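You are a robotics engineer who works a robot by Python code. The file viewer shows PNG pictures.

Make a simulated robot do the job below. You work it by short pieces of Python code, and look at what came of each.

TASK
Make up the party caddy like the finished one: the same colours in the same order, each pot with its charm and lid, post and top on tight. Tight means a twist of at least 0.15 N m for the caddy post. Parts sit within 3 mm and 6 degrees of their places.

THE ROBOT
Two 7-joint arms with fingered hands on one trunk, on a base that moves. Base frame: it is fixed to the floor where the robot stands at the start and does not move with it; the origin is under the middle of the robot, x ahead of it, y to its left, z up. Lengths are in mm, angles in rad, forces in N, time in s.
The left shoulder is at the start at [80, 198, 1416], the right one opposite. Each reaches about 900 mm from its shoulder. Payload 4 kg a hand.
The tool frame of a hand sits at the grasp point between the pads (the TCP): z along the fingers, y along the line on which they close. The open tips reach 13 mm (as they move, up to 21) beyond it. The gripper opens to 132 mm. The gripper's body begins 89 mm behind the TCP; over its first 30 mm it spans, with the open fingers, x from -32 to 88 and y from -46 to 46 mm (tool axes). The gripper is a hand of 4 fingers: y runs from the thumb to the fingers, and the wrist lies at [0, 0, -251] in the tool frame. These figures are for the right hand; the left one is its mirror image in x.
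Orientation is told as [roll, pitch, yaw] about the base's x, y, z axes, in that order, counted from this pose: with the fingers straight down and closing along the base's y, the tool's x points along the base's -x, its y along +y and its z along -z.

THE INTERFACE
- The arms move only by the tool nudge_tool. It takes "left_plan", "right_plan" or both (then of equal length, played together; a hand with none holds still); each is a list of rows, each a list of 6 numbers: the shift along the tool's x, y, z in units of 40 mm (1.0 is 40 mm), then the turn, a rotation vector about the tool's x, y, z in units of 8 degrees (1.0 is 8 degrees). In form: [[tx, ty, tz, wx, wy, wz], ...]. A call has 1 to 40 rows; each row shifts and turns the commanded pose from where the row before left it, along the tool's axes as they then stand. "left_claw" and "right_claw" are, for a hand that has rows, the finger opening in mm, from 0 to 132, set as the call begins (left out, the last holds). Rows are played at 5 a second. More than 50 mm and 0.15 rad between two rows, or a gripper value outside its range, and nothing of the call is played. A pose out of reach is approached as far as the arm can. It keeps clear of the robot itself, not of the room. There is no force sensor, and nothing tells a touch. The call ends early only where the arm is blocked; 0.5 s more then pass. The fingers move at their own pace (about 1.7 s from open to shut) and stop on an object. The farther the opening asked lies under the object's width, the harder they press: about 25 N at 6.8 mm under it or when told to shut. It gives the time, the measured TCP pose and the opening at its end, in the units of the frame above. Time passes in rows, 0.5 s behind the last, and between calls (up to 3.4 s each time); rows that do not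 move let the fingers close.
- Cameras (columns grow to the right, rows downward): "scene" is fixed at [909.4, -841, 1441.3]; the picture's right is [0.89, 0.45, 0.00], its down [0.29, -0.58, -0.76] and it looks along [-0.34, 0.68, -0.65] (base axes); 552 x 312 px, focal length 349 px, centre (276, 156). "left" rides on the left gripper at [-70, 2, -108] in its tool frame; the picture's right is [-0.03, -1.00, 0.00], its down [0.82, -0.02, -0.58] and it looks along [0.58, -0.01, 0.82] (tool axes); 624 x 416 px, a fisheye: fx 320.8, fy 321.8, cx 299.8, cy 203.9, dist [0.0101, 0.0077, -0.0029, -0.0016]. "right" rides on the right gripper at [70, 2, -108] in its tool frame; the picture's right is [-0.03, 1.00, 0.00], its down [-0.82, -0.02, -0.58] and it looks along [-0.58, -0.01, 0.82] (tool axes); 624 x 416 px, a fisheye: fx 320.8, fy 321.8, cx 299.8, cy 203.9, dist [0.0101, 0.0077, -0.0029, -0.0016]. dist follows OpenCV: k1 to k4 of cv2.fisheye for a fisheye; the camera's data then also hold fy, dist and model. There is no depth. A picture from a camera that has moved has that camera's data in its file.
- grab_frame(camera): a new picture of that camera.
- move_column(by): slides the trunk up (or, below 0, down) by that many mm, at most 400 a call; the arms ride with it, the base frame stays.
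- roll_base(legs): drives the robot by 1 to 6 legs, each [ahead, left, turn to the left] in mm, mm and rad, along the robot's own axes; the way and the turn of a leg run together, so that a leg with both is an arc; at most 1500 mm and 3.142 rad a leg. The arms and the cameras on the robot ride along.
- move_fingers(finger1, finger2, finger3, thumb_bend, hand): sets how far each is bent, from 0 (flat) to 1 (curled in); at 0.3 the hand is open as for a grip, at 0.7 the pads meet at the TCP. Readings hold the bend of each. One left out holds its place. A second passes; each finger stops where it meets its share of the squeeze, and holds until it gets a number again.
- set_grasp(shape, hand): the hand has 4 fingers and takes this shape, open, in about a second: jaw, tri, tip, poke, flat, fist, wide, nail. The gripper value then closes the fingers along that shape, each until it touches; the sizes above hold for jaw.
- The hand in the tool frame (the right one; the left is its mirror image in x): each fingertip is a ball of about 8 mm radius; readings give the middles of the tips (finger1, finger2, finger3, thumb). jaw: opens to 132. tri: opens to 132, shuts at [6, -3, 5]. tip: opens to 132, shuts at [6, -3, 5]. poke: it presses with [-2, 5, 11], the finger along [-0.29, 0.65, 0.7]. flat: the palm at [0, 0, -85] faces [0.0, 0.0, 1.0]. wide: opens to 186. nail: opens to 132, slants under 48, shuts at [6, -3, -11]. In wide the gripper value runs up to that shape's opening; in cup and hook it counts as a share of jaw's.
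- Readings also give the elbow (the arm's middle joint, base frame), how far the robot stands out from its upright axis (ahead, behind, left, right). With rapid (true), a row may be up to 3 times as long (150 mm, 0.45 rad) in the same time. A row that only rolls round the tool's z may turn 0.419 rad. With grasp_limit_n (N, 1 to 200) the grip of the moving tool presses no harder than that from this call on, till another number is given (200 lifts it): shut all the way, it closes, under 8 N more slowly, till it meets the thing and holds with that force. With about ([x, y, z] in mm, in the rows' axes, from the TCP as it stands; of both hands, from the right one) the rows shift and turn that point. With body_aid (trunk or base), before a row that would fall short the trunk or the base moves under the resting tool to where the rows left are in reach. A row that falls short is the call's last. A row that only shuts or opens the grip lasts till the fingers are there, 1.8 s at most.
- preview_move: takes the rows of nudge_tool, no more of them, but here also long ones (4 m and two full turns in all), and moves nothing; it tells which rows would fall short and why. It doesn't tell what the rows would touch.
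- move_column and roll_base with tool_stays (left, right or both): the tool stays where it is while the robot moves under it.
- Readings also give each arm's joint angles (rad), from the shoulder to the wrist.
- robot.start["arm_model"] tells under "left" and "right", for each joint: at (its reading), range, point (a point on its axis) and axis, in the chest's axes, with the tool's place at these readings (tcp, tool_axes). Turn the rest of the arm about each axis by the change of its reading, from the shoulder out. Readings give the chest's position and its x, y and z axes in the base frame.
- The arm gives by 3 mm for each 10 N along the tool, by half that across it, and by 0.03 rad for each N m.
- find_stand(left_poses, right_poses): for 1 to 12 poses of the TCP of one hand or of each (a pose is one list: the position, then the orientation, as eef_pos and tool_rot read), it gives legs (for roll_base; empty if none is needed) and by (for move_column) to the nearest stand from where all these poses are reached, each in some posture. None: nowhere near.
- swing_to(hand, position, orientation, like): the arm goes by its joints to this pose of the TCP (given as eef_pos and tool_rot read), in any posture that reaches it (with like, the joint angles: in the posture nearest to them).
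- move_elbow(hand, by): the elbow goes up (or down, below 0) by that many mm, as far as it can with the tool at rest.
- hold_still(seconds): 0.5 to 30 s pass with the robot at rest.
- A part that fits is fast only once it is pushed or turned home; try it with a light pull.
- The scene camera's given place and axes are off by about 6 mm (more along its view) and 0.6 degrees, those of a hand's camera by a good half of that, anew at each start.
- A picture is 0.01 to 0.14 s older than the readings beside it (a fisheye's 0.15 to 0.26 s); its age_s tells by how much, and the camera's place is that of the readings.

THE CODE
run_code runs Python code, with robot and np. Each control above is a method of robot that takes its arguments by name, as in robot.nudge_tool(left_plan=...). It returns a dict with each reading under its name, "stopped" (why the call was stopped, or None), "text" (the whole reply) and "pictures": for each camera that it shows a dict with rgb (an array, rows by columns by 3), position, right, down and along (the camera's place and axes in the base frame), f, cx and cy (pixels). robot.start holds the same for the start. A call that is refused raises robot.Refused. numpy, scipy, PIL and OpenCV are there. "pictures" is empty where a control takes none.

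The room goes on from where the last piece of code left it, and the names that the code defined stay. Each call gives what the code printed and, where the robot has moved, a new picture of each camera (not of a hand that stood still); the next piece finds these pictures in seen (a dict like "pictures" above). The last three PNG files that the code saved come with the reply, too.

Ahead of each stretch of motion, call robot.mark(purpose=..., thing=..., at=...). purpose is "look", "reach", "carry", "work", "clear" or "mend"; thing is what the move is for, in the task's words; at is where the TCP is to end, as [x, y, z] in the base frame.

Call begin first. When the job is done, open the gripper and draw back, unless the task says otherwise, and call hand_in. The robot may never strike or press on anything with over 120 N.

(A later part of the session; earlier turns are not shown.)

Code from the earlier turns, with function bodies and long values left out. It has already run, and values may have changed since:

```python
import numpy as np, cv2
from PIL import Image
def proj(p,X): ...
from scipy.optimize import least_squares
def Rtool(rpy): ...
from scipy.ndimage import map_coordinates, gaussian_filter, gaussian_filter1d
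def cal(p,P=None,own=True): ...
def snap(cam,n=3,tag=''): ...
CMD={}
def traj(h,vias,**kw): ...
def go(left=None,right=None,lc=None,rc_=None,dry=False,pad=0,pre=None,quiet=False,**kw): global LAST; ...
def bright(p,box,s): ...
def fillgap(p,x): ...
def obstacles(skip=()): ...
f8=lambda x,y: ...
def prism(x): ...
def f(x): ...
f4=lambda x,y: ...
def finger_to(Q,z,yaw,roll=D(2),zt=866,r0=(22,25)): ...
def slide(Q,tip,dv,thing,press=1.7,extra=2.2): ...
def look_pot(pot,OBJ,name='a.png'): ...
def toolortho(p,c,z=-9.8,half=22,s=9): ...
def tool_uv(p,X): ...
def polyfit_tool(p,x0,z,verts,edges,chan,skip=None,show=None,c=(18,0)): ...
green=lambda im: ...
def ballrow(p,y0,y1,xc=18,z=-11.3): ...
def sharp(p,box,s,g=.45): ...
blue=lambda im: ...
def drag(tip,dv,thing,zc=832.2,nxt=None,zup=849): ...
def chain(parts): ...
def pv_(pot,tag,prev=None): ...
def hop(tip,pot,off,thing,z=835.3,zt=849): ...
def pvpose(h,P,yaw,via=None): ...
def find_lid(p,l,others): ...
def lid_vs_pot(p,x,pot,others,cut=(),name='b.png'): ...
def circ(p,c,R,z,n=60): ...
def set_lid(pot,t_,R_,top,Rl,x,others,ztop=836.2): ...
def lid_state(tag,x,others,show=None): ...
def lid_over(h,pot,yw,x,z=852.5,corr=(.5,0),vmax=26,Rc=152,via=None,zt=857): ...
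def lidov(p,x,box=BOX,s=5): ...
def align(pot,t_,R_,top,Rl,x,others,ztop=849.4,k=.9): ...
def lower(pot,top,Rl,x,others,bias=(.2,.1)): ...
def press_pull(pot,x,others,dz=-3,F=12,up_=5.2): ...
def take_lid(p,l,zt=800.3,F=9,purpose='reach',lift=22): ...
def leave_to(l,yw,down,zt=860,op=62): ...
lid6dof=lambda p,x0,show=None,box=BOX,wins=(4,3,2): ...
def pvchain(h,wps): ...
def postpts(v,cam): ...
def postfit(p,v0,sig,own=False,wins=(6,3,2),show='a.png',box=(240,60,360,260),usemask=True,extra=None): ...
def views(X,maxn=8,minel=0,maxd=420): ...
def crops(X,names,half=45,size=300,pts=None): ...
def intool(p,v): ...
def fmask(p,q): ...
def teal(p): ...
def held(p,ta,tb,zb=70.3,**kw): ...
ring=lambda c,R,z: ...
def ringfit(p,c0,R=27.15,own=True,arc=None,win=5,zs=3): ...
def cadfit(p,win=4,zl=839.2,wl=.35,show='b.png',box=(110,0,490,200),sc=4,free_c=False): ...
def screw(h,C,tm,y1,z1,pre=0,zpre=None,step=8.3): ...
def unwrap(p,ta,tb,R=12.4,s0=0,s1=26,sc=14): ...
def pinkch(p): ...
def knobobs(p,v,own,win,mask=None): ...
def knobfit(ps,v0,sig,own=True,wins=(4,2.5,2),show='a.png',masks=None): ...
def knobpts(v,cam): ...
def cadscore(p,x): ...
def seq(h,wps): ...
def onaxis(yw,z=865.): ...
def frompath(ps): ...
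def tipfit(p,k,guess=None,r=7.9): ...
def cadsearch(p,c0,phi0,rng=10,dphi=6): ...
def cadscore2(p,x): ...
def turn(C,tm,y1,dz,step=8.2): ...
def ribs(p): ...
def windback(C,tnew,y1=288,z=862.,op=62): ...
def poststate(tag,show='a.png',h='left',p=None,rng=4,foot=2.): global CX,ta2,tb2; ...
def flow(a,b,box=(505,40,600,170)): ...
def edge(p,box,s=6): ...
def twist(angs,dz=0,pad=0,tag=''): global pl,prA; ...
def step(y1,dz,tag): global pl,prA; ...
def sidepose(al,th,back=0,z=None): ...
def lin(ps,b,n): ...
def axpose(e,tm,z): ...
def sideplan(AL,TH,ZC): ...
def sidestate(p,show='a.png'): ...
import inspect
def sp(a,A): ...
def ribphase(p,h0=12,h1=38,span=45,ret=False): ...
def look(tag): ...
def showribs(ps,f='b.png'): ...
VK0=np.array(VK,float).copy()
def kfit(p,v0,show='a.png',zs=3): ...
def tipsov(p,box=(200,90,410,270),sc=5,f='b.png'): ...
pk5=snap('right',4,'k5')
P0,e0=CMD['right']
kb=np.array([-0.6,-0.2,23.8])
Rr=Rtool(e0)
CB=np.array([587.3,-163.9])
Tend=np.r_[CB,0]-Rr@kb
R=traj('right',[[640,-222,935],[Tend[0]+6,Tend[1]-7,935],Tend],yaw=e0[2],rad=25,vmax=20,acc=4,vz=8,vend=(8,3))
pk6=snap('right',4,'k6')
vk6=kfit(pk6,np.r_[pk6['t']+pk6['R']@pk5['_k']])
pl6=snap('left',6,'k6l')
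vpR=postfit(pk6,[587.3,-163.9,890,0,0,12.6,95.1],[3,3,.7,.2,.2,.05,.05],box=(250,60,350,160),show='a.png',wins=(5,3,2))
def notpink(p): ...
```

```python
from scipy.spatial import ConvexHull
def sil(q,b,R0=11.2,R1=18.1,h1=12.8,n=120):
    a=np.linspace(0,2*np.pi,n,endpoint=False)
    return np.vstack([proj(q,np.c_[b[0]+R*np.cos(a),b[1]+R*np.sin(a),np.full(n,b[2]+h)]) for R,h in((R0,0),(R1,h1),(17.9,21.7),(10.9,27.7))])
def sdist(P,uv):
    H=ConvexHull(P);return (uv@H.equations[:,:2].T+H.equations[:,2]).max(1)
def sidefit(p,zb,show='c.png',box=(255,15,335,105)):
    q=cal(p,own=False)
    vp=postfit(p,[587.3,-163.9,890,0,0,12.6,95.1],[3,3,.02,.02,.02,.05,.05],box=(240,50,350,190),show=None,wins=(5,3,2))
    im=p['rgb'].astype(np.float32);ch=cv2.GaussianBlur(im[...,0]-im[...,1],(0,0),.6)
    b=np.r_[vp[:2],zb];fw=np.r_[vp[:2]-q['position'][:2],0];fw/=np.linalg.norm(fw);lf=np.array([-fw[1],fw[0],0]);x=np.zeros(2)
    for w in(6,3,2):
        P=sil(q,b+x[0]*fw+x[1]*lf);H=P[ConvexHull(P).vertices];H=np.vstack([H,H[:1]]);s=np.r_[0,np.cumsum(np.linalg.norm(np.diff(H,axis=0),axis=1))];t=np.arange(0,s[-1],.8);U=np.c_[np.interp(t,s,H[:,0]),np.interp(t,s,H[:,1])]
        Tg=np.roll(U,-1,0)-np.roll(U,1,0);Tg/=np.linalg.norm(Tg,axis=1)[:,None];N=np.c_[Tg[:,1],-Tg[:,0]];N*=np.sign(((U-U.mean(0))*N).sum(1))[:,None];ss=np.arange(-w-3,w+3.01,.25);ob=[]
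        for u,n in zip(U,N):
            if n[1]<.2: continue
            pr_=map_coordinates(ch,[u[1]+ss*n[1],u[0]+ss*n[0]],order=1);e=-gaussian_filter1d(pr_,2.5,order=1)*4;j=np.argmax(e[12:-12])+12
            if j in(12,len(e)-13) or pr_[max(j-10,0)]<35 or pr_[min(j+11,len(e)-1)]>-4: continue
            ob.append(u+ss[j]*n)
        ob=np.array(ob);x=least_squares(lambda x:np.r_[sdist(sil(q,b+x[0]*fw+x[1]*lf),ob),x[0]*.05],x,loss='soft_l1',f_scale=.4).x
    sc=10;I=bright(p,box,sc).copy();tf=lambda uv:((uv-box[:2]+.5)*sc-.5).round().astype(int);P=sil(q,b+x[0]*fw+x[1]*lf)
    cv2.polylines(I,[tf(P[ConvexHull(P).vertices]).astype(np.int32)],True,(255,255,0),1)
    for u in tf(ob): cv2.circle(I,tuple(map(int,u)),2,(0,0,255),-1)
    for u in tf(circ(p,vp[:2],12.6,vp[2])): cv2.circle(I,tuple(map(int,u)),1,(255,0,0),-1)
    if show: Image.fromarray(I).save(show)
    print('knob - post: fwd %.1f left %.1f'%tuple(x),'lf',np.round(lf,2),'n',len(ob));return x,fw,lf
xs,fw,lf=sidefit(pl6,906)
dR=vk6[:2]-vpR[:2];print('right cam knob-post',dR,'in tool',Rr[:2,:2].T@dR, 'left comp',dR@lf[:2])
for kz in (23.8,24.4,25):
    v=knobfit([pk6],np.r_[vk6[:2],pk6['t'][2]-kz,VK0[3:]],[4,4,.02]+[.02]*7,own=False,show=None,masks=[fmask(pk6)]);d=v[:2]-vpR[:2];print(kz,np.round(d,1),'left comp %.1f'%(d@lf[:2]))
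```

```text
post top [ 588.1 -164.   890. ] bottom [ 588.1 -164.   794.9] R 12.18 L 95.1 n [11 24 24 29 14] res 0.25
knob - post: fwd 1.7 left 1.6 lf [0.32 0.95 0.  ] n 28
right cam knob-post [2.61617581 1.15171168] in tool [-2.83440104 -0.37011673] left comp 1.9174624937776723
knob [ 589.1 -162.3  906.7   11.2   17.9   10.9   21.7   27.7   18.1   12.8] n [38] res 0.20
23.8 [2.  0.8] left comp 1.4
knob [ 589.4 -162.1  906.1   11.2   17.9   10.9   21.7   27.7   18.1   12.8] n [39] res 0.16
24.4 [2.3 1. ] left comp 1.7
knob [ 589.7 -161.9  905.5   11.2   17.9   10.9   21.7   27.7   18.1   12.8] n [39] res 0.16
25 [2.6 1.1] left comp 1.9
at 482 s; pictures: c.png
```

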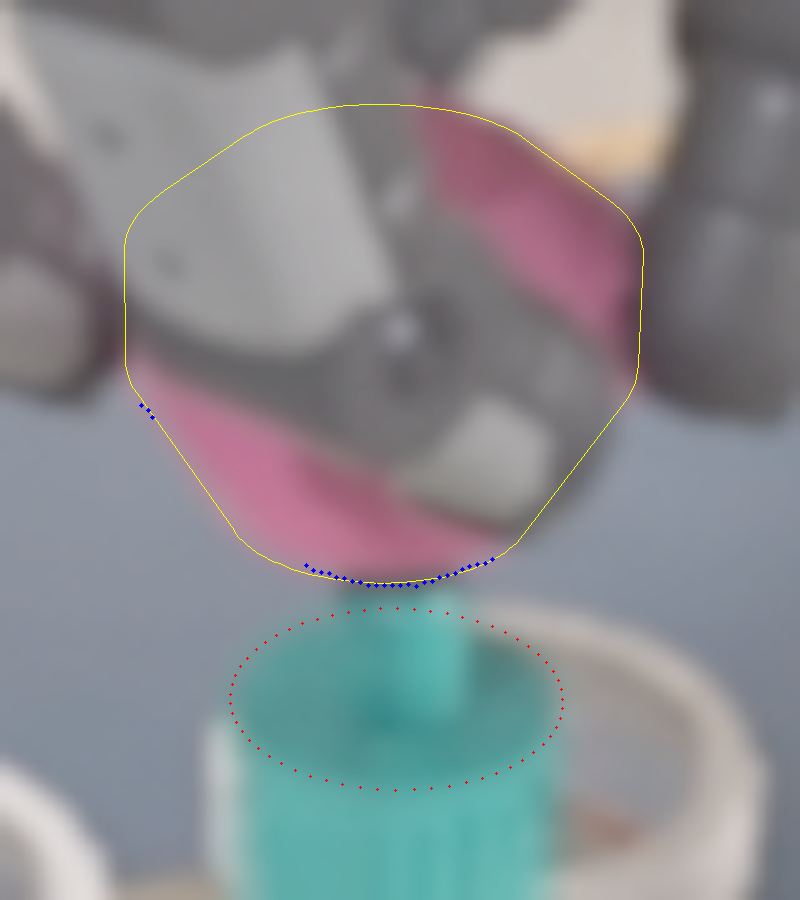

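```python
P0,e0=CMD['right']
T_=P0+np.array([-1.2,-0.7,-3.3])
go(right=frompath([(P0,e0),(np.r_[T_[:2],P0[2]-2],e0),(T_,e0)]),pad=1)
def both(tag,kz=24.5):
    pk=snap('right',4,tag);pl=snap('left',6,tag+'l')
    vp=postfit(pk,[587.3,-163.6,890,0,0,12.6,95.1],[3,3,.7,.2,.2,.05,.05],box=(250,60,350,160),show=None,wins=(5,3,2))
    v=knobfit([pk],np.r_[(pk['t']+pk['R']@np.array([-1.2,-.3,kz])),VK0[3:]],[4,4,.02]+[.02]*7,own=False,show=None,masks=[fmask(pk)]);d=v[:2]-vp[:2]
    print('tcp',np.round(pk['t'],1),'cmd',np.round(CMD['right'][0],1),'knob in tool',np.round(pk['R'].T@(v[:3]-pk['t']),1),'RIGHT offset',np.round(d,1),'base over shoulder %.1f'%(v[2]-vp[2]))
    try:
        x,fw,lf=sidefit(pl,v[2]);print('LEFT offset',np.round((x[0]*fw+x[1]*lf)[:2],1))
    except Exception as e: print(e);Image.fromarray(bright(pl,(255,15,335,105),10)).save('c.png')
    Image.fromarray(bright(pk,(200,70,410,250),5)).save('b.png');return pk,pl
pk7,pl7=both('k7')
```

```text
2 rows; err {'right': [0.8, -0.1, 1.1]}
right [586.3, -164.8, 927.8] [0.003, 0.004, 0.552] w 10.9 tips [[17.4, 10.1, 4.5], [-18.9, 13.9, 6.1], [-18.0, -12.0, 4.1], [20.6, -11.7, 5.6]] q [-0.464, -0.503, 1.485, 0.998, 2.063, 2.621, 0.525]
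t 482.5 chest z 1299.1 stopped None
post top [ 586.5 -164.7  889.4] bottom [ 586.6 -164.7  794.3] R 12.48 L 95.1 n [24 15 12  0  6] res 0.14
knob [ 587.2 -164.9  903.    11.2   17.9   10.9   21.7   27.7   18.1   12.8] n [39] res 0.15
tcp [ 586.  -165.3  927.5] cmd [ 585.5 -164.7  926.7] knob in tool [-1.3 -0.3 24.5] RIGHT offset [ 0.6 -0.3] base over shoulder 13.6
post top [ 588.6 -164.1  890. ] bottom [ 588.6 -164.1  794.9] R 12.26 L 95.1 n [12 24 24 40 15] res 0.31
knob - post: fwd 2.8 left -0.0 lf [0.32 0.95 0.  ] n 30
LEFT offset [ 2.6 -0.9]
at 483 s; pictures: scene, right, c.png, b.png
```

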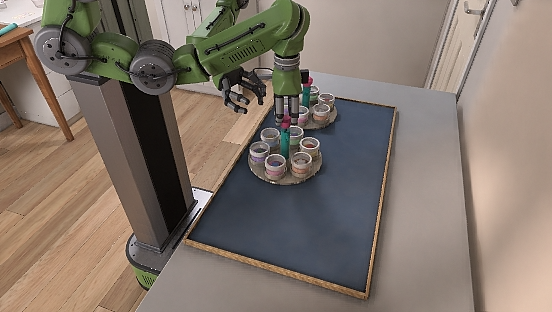

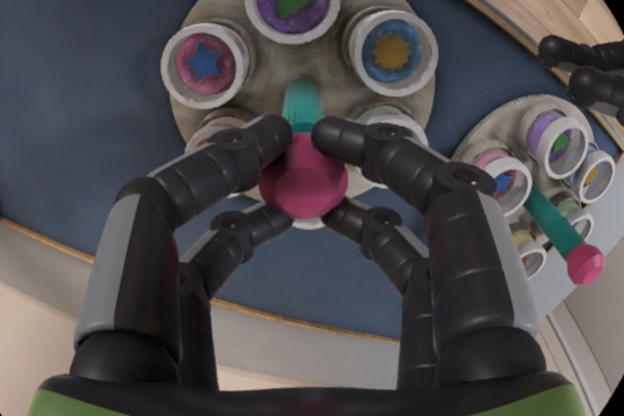

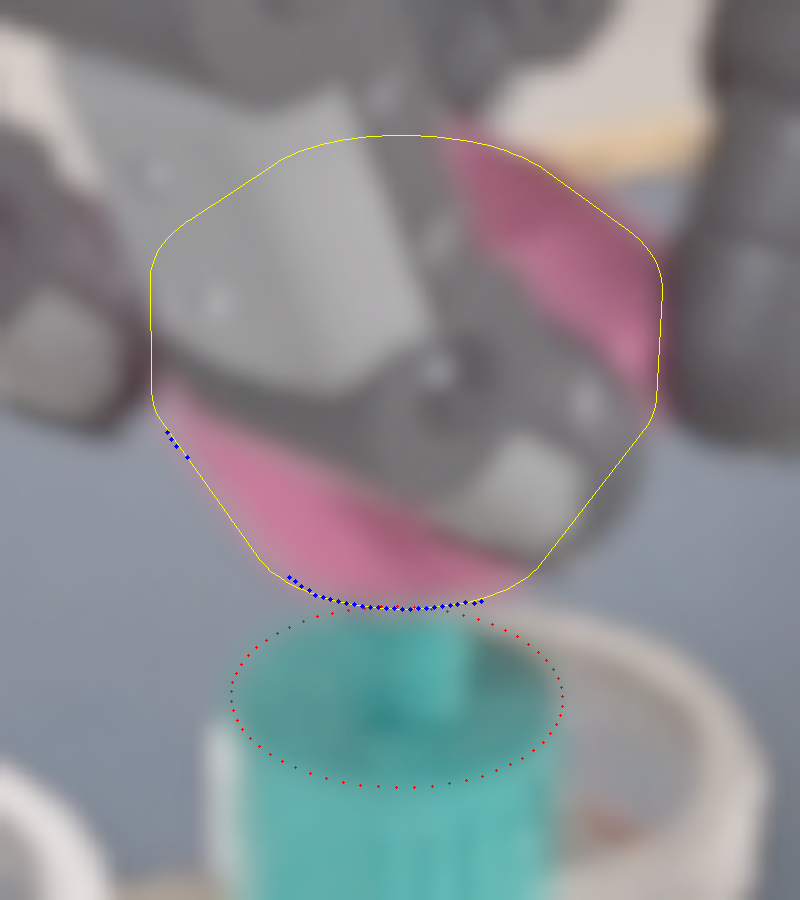

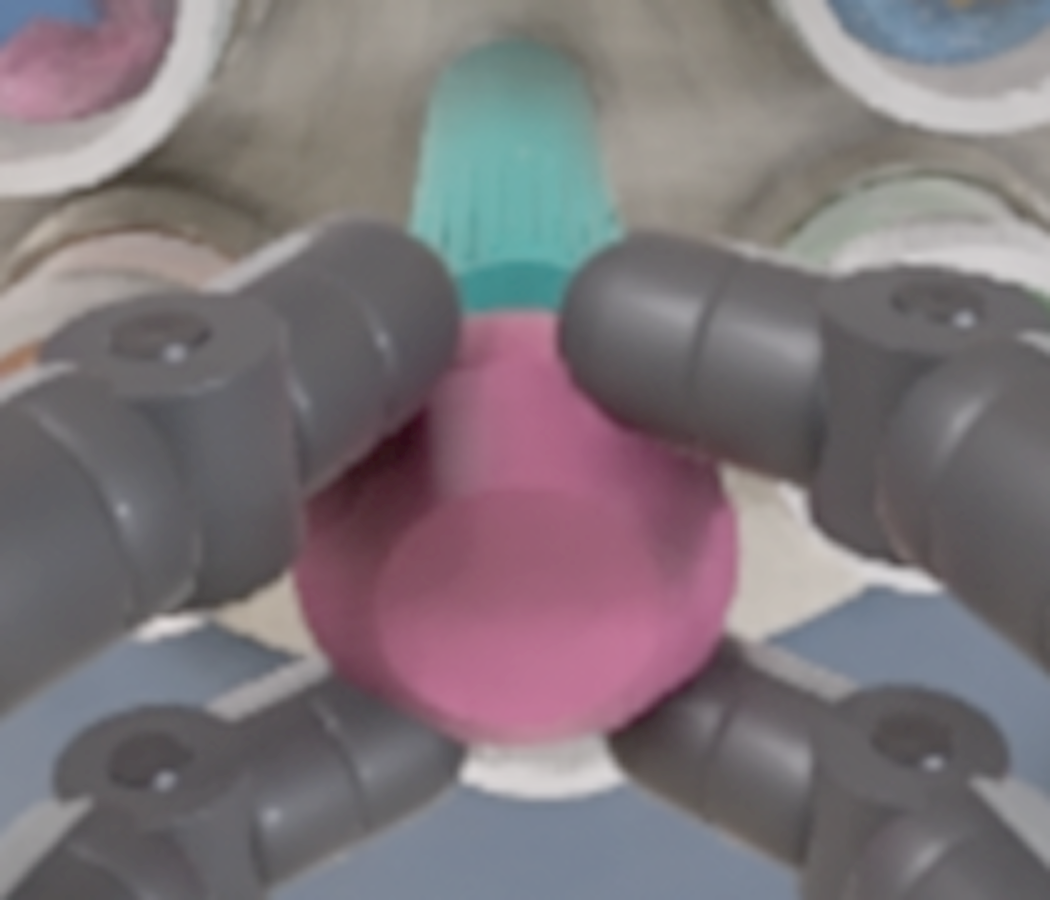

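```python
P0,e0=CMD['right']
T_=P0+np.array([-0.6,0.4,-8])
robot.mark(purpose='carry',thing='top',at=[*T_[:2].tolist(),913])
go(right=frompath([(P0,e0)]+[(np.r_[T_[:2],P0[2]-d],e0) for d in (1.5,3.5,5.5,7,8)]))
pk8,pl8=both('k8')
```

```text
5 rows; err {'right': [0.3, -0.3, -0.3]}
right [585.2, -164.6, 918.4] [0.003, 0.002, 0.552] w 10.9 tips [[17.4, 10.1, 4.5], [-18.9, 13.9, 6.1], [-18.0, -12.0, 4.1], [20.6, -11.7, 5.6]] q [-0.466, -0.501, 1.45, 1.025, 2.082, 2.597, 0.546]
t 484.0 chest z 1299.1 stopped None
post top [ 587.2 -164.   889.8] bottom [ 587.  -164.1  794.7] R 12.41 L 95.1 n [24 12  8  0  3] res 0.25
knob [ 586.3 -164.1  894.4   11.2   17.9   10.9   21.7   27.7   18.1   12.8] n [42] res 0.15
tcp [ 585.1 -164.4  918.9] cmd [ 584.9 -164.3  918.7] knob in tool [-1.3 -0.3 24.5] RIGHT offset [-0.8 -0. ] base over shoulder 4.6
post top [ 588.6 -164.2  890. ] bottom [ 588.6 -164.2  794.9] R 12.28 L 95.1 n [12 24 24  1 16] res 0.33
knob - post: fwd -0.8 left -0.5 lf [0.32 0.95 0.  ] n 45
LEFT offset [-0.9 -0.2]
at 484 s; pictures: scene, right, c.png, b.png
```

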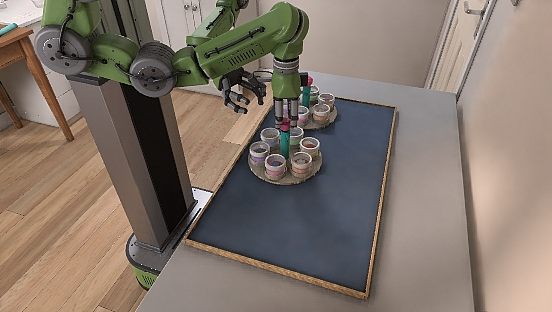

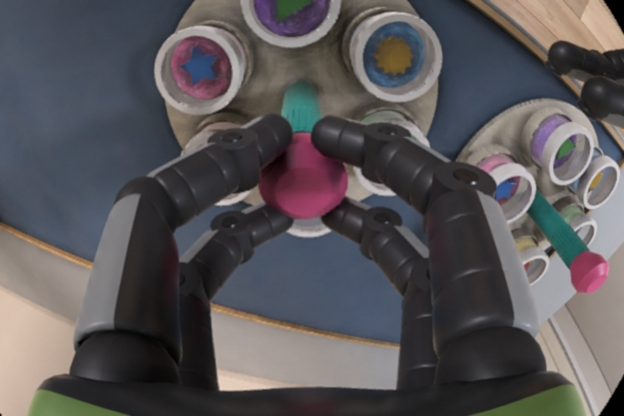

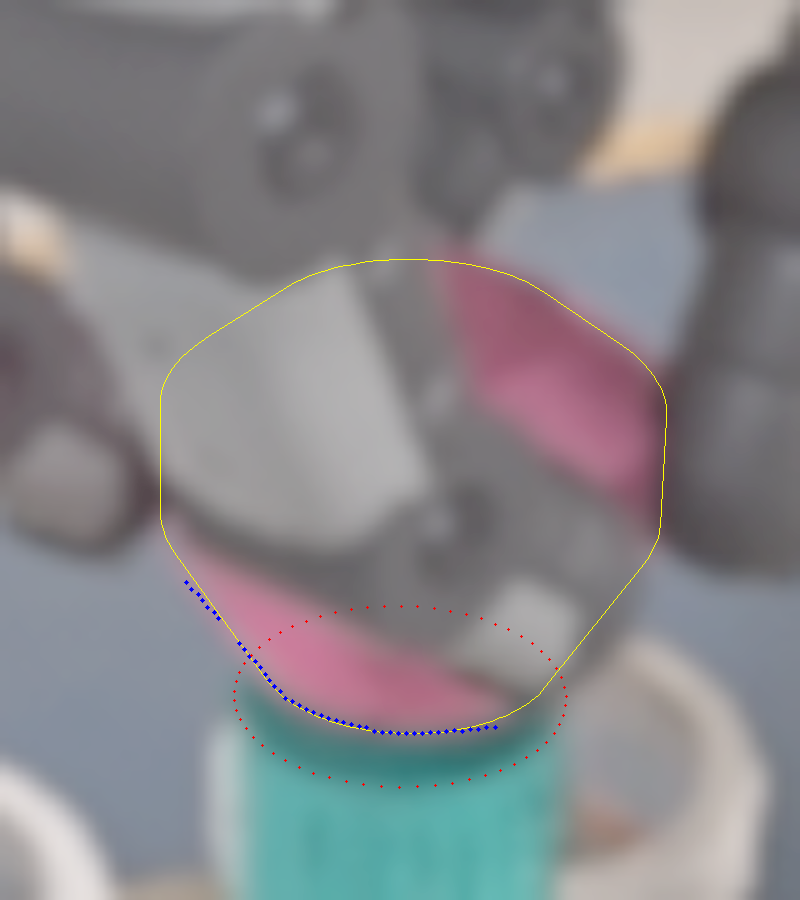

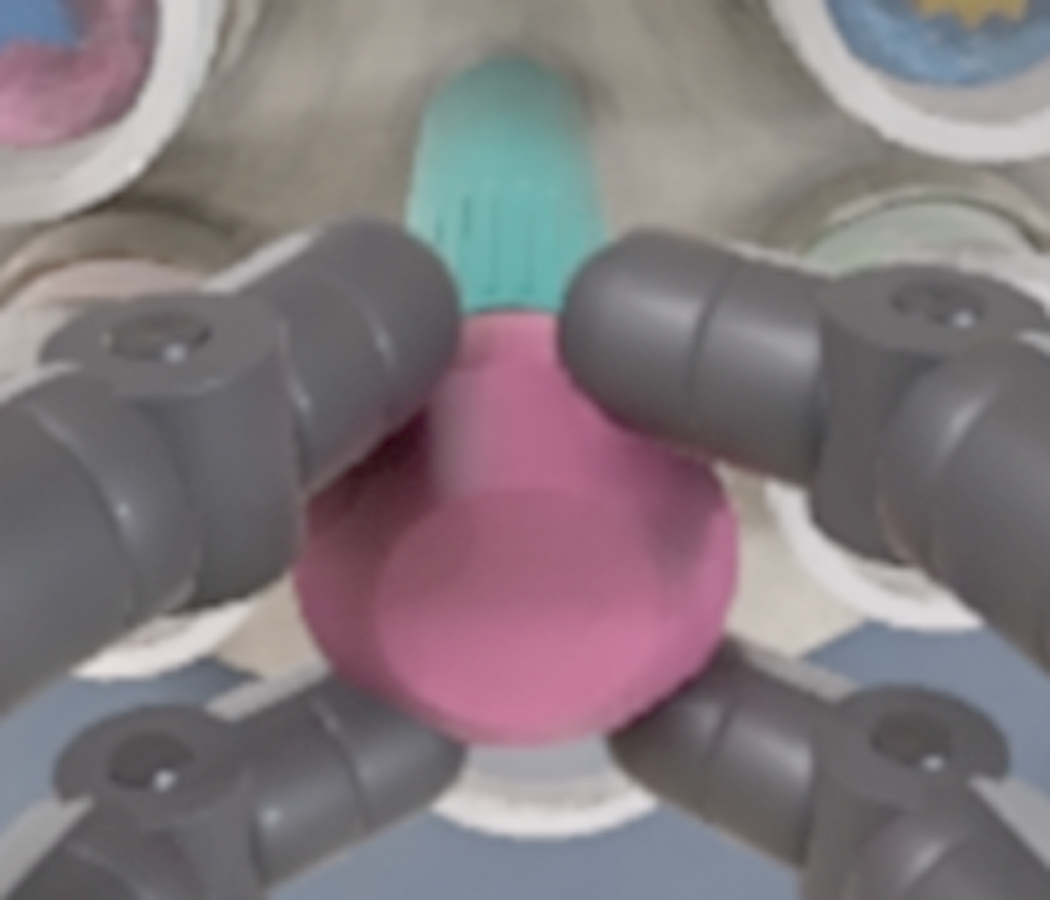

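```python
P0,e0=CMD['right']
T_=P0+np.array([0.7,0.2,-10.5])
robot.mark(purpose='work',thing='top',at=[*T_[:2].tolist(),913])
go(right=frompath([(P0,e0)]+[(np.r_[T_[:2],P0[2]-d],e0) for d in (1.5,3.5,5.5,7.5,9.5,10.5)]),rc_=0,grasp_limit_n=14,pad=1)
pk9,pl9=both('k9')
vk9=kfit(pk9,np.r_[pk9['t']+pk9['R']@np.array([-1.2,-.3,24])])
```

```text
6 rows; err {'right': [-0.4, -0.7, 3.2]}
right [585.2, -164.8, 911.4] [0.0, -0.004, 0.554] w 11.0 tips [[17.4, 10.8, 3.0], [-17.6, 13.0, 5.9], [-18.0, -12.0, 4.1], [20.0, -10.0, 3.5]] q [-0.466, -0.487, 1.41, 1.042, 2.103, 2.571, 0.567]
t 485.6 chest z 1301.0 stopped None
post top [ 586.7 -164.3  889.8] bottom [ 586.4 -164.3  794.7] R 12.52 L 95.1 n [24 12  8  0  3] res 0.19
knob [ 587.  -163.8  887.7   11.2   17.9   10.9   21.7   27.7   18.1   12.8] n [34] res 0.25
tcp [ 585.2 -164.2  912.2] cmd [ 585.6 -164.1  908.2] knob in tool [-1.6 -0.6 24.5] RIGHT offset [0.4 0.5] base over shoulder -2.0
post top [ 591.7 -164.9  890. ] bottom [ 591.7 -164.9  794.9] R 12.46 L 95.1 n [16 22 22  0 10] res 0.30
knob - post: fwd -0.2 left 0.4 lf [0.31 0.95 0.  ] n 39
LEFT offset [-0.1  0.4]
knob [ 586.1 -164.4  889.7   11.2   17.9   10.9   21.7   27.7   18.1   12.8] n [33] res 0.10
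tcp [ 585.2 -164.2  912.2] knob base in tool [-0.5 -0.6 22.5]
at 486 s; pictures: scene, right, c.png, b.png, a.png
```

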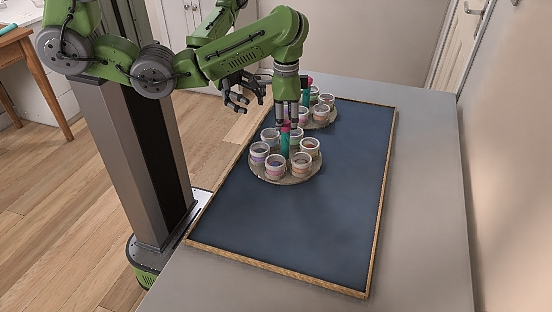

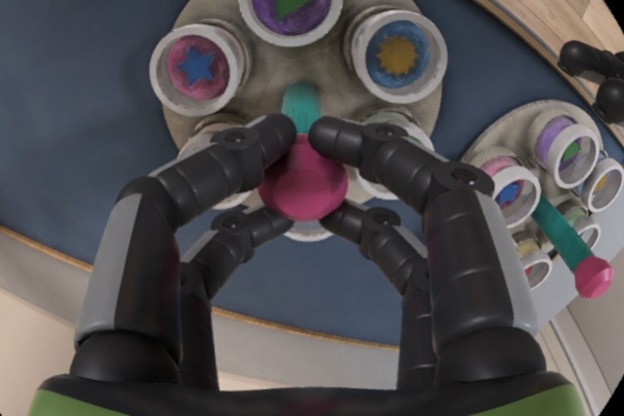

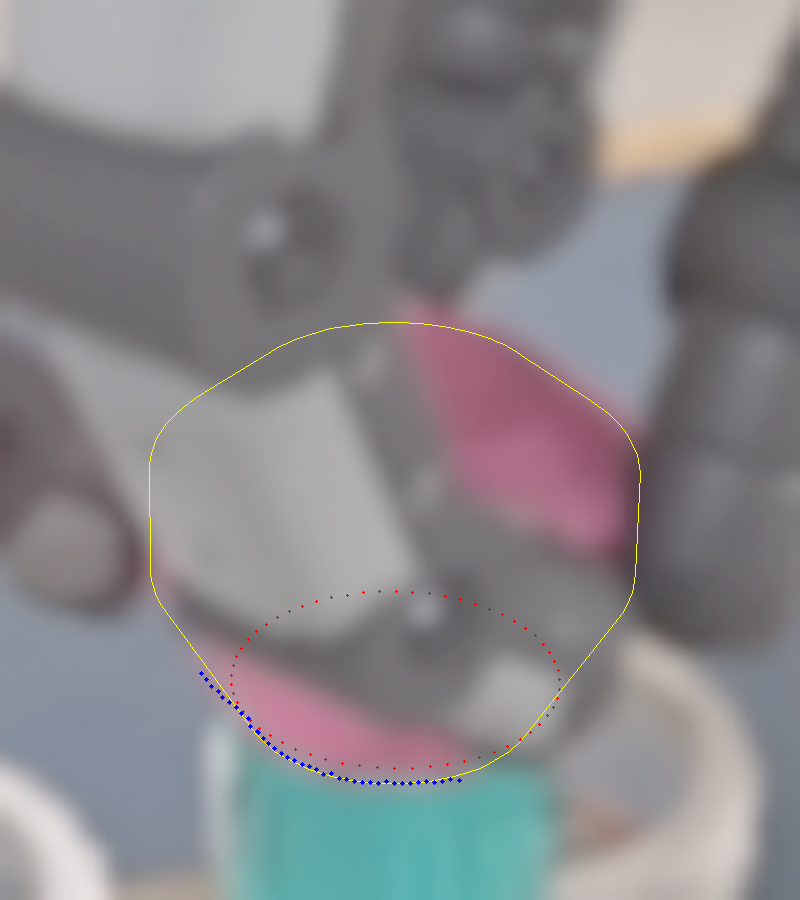

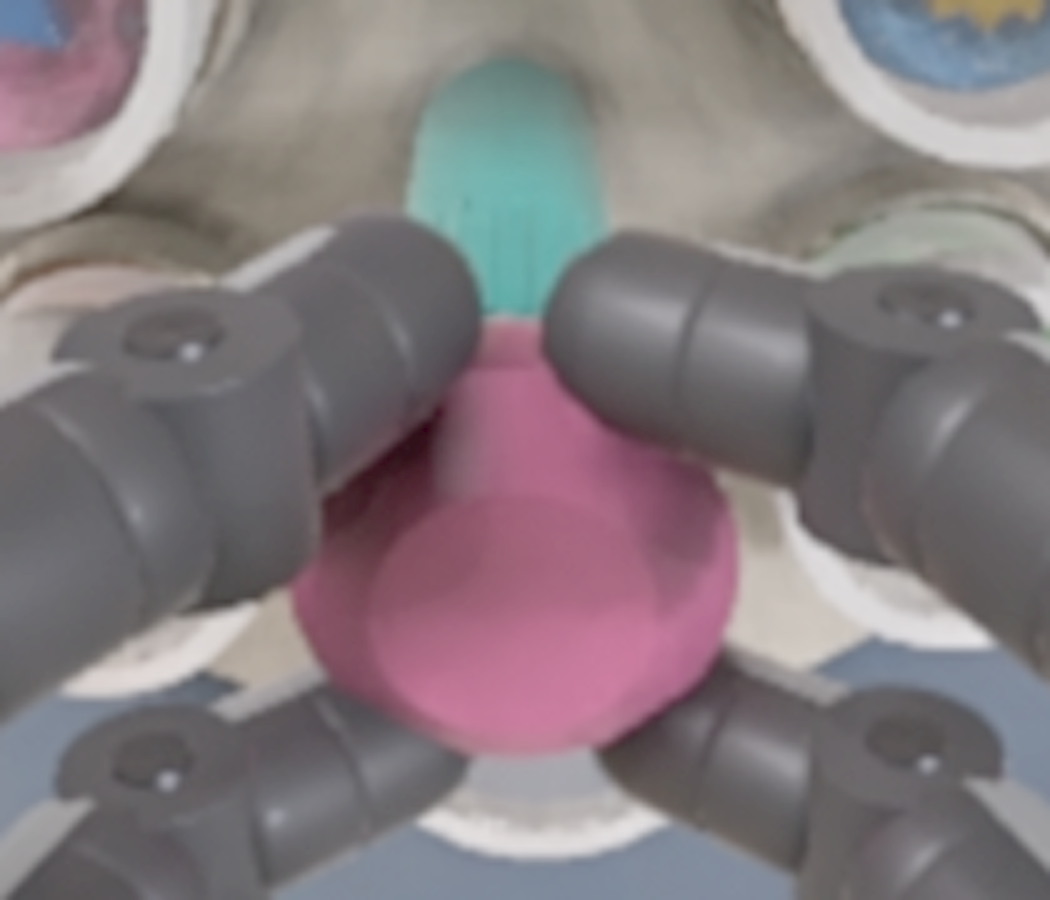

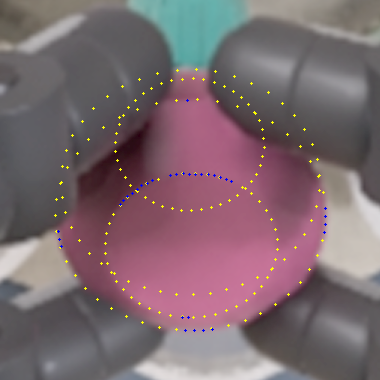

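```python
P0,e0=CMD['right']
go(right=frompath([(P0+[0,0,-d],e0) for d in (0,2,3.5,4.5)]),pad=1,rc_=0,grasp_limit_n=20)
pk10=snap('right',4,'k10');pl10=snap('left',6,'k10l')
vk10=kfit(pk10,np.r_[pk10['t']+pk10['R']@np.array([-.6,-.5,22])])
def colprof(p,x0=288,x1=298,y0=80,y1=110):
    im=p['rgb'].astype(float);s=(im[y0:y1,x0:x1,0]-im[y0:y1,x0:x1,1]).mean(1);e=-gaussian_filter1d(s,1,order=1);j=np.argmax(e[1:-1])+1
    return y0+j+.5*(e[j-1]-e[j+1])/(e[j-1]-2*e[j]+e[j+1])
print([round(colprof(p),2) for p in (pl8,pl9,pl10)],flow(pl8,pl10,(205,100,395,175)))
Image.fromarray(np.hstack([bright(p,(260,35,330,115),8) for p in (pl9,pl10)])).save('c.png')
Image.fromarray(bright(pk10,(200,70,410,250),4)).save('b.png')
```

```text
3 rows; err {'right': [1.7, 1.0, 7.0]}
right [587.3, -163.1, 910.7] [0.0, -0.006, 0.554] w 10.3 tips [[17.6, 7.9, 3.1], [-18.1, 12.1, 3.9], [-17.7, -10.5, 3.0], [21.4, -7.9, 3.6]] q [-0.466, -0.483, 1.4, 1.049, 2.11, 2.564, 0.572]
t 486.5 chest z 1300.7 stopped None
knob [ 587.8 -162.8  889.6   11.2   17.9   10.9   21.7   27.7   18.1   12.8] n [31] res 0.12
tcp [ 586.8 -162.7  911.4] knob base in tool [-0.6 -0.6 21.8]
[np.float64(87.45), np.float64(92.65), np.float64(92.67)] (-0.3, 0.4, 0.98)
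at 487 s; pictures: scene, a.png, c.png, b.png
```

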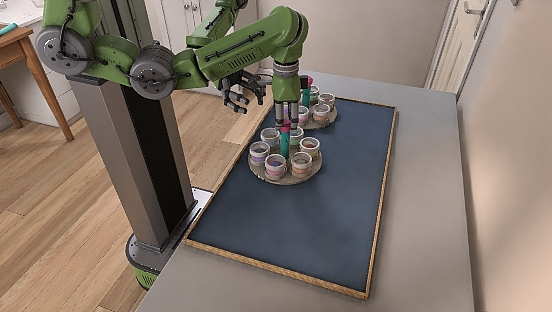

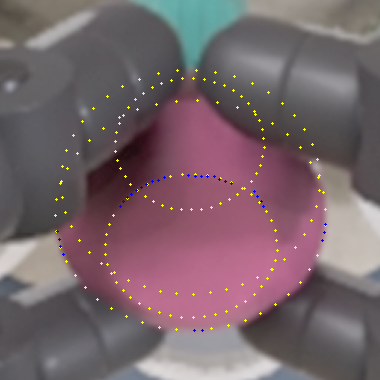

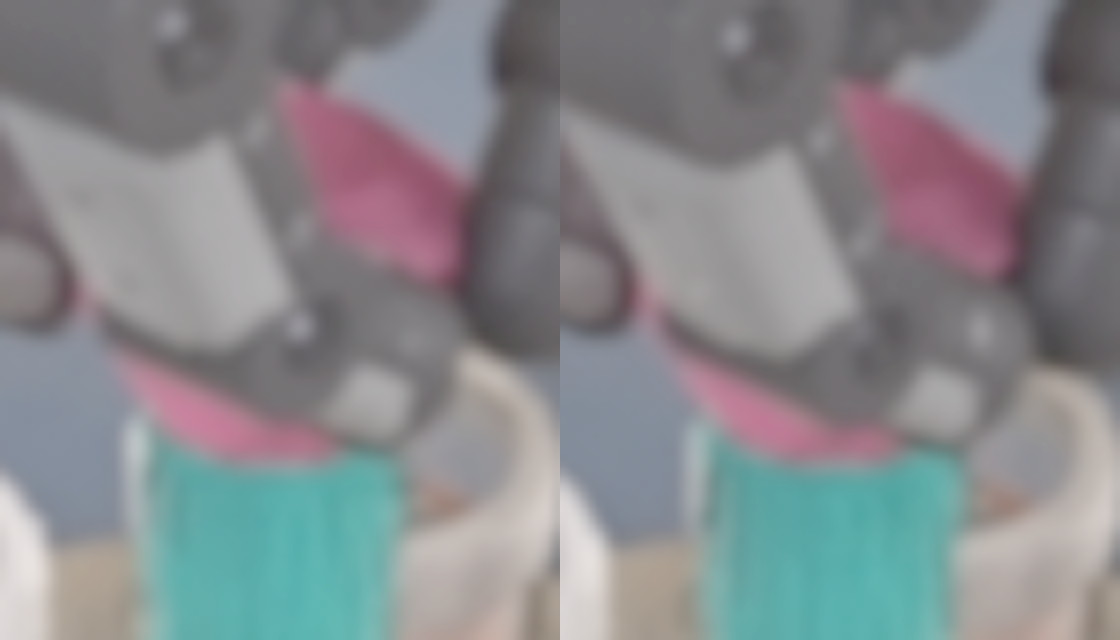

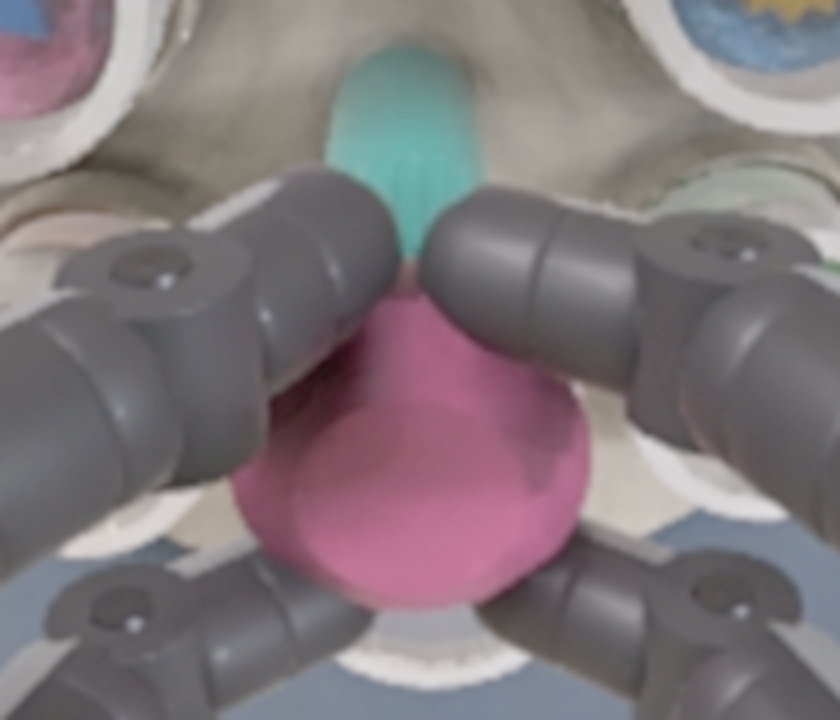

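```python
P0,e0=CMD['right']
robot.mark(purpose='work',thing='top',at=[P0[0],P0[1],915.7])
go(right=frompath([(np.r_[P0[:2],z],e0) for z in (P0[2],908,912,914.3,915.7)]),pad=1)
pk11=snap('right',4,'k11');pl11=snap('left',6,'k11l')
vk11=kfit(pk11,np.r_[pk11['t']+pk11['R']@np.array([-.6,-.5,23])])
print([round(colprof(p),2) for p in (pl8,pl9,pl10,pl11)],flow(pl10,pl11,(205,100,395,175)),flow(pl8,pl11,(240,170,325,275)))
Image.fromarray(np.hstack([bright(p,(260,35,330,115),8) for p in (pl10,pl11)])).save('c.png')
Image.fromarray(bright(pk11,(200,70,410,250),4)).save('b.png')
```

```text
4 rows; err {'right': [-0.7, -2.0, -3.1]}
right [584.9, -166.1, 912.6] [0.004, 0.006, 0.553] w 9.4 tips [[17.6, 7.9, 3.1], [-18.1, 12.1, 3.9], [-16.9, -10.8, 3.8], [21.4, -7.9, 3.6]] q [-0.464, -0.492, 1.422, 1.035, 2.093, 2.585, 0.555]
t 487.6 chest z 1299.6 stopped None
knob [ 587.1 -165.9  890.8   11.2   17.9   10.9   21.7   27.7   18.1   12.8] n [32] res 0.08
tcp [ 585.8 -165.2  912.9] knob base in tool [-0.8 -1.3 22.1]
[np.float64(87.45), np.float64(92.65), np.float64(92.67), np.float64(90.87)] (3.7, -0.1, 0.57) (1.9, -1.4, 0.96)
at 488 s; pictures: scene, a.png, c.png, b.png
```

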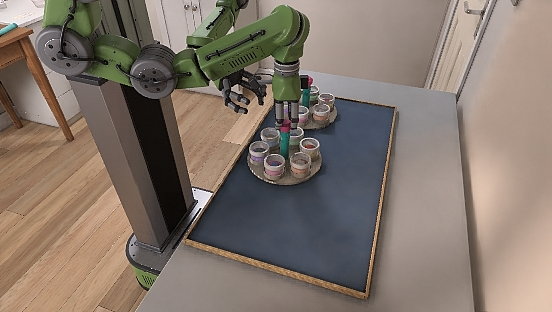

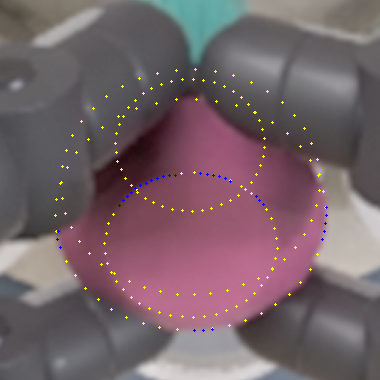

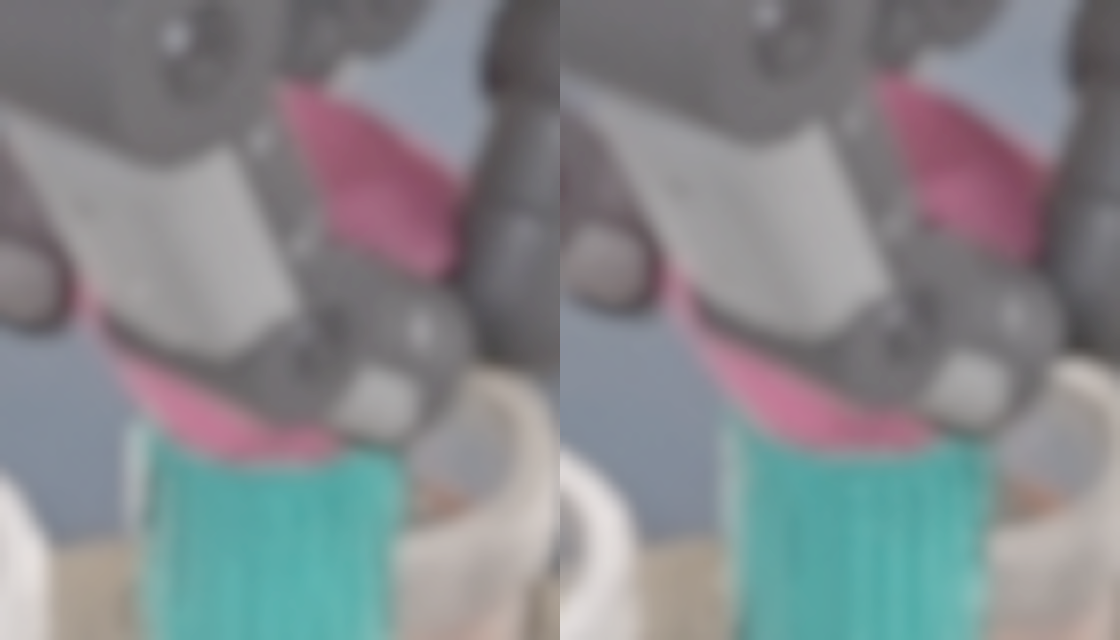

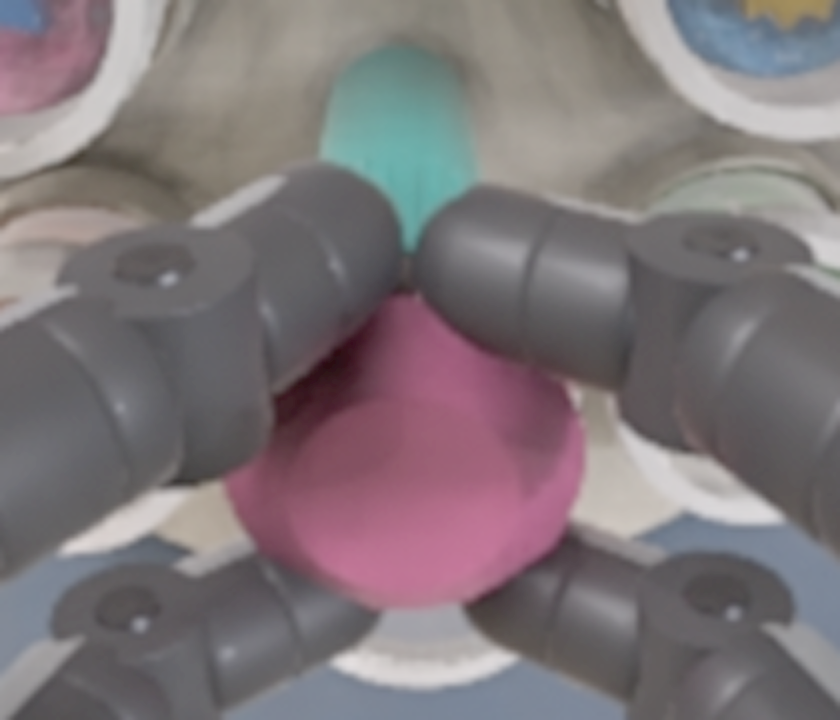

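```python
P0,e0=CMD['right']
Pd=np.array([P0[0]+.3,P0[1]+.3,909.5])
robot.mark(purpose='work',thing='top',at=Pd.tolist())
go(right=frompath([(P0,e0),(np.r_[Pd[:2],912],e0),(Pd,e0)]))
End=np.array([665,-265,985.])
R=traj('right',[[Pd[0],Pd[1],955],End],yaw=e0[2],rad=18,vmax=24,acc=7)
print([np.round(R[1](u)[0],1).tolist() for u in np.linspace(0,1,int(np.ceil(R[0]))+1)])
go(right=R,dry=True);
pl12=snap('left',6,'k12l');print(colprof(pl12),flow(pl8,pl12,(240,170,325,275)))
```

```text
2 rows; err {'right': [-0.4, 0.6, 1.6]}
right [585.5, -163.2, 911.1] [0.001, -0.001, 0.552] w 9.5 tips [[17.6, 7.9, 3.1], [-18.1, 10.9, 4.2], [-18.6, -11.0, 2.5], [21.4, -7.9, 3.6]] q [-0.466, -0.485, 1.407, 1.042, 2.1, 2.576, 0.565]
t 488.5 chest z 1301.2 stopped None
[[585.9, -163.8, 909.5], [585.9, -163.8, 915.9], [585.9, -163.8, 929.3], [587.6, -166.0, 949.1], [599.9, -181.8, 960.3], [614.2, -200.1, 965.8], [628.5, -218.4, 971.2], [642.8, -236.6, 976.6], [654.3, -251.4, 981.0], [661.7, -260.8, 983.8], [665.0, -265.0, 985.0]]
10 rows every row is in reach
right fingertips at the last pose, as now bent (base frame): [[646.0, -267.0, 982.0], [676.0, -246.0, 981.0], [687.0, -264.0, 982.0], [652.0, -282.0, 981.0]]
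92.87575441188294 (-0.7, -0.1, 0.94)
at 489 s; pictures: scene
```

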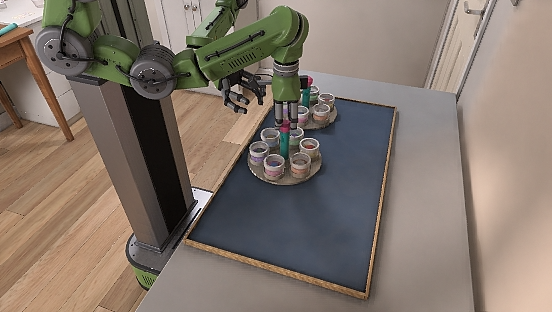

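```python
robot.mark(purpose='clear',thing='top',at=End.tolist())
go(right=R,rc_=56,pre={'right':1},grasp_limit_n=200)
pkF=snap('right',6,'F');plF_=snap('left',8,'Fl');psF=snap('scene',8,'Fs')
Image.fromarray(bright(plF_,(170,20,420,290),4)).save('a.png')
Image.fromarray(bright(pkF,(330,60,624,330),4)).save('b.png')
Image.fromarray(bright(psF,(230,60,360,195),8)).save('c.png')
```

```text
11 rows; err {'right': [1.7, 0.5, 0.8]}
right [666.7, -264.5, 985.8] [0.004, 0.005, 0.551] w 56.4 tips [[17.9, 36.4, 5.2], [-17.5, 35.6, 4.7], [-17.1, -35.1, 4.5], [19.1, -35.9, 5.8]] q [-0.141, -0.337, 1.651, 0.719, 1.932, 2.772, 0.072]
t 491.7 chest z 1299.9 stopped None
at 492 s; pictures: scene, right, a.png, b.png, c.png
```

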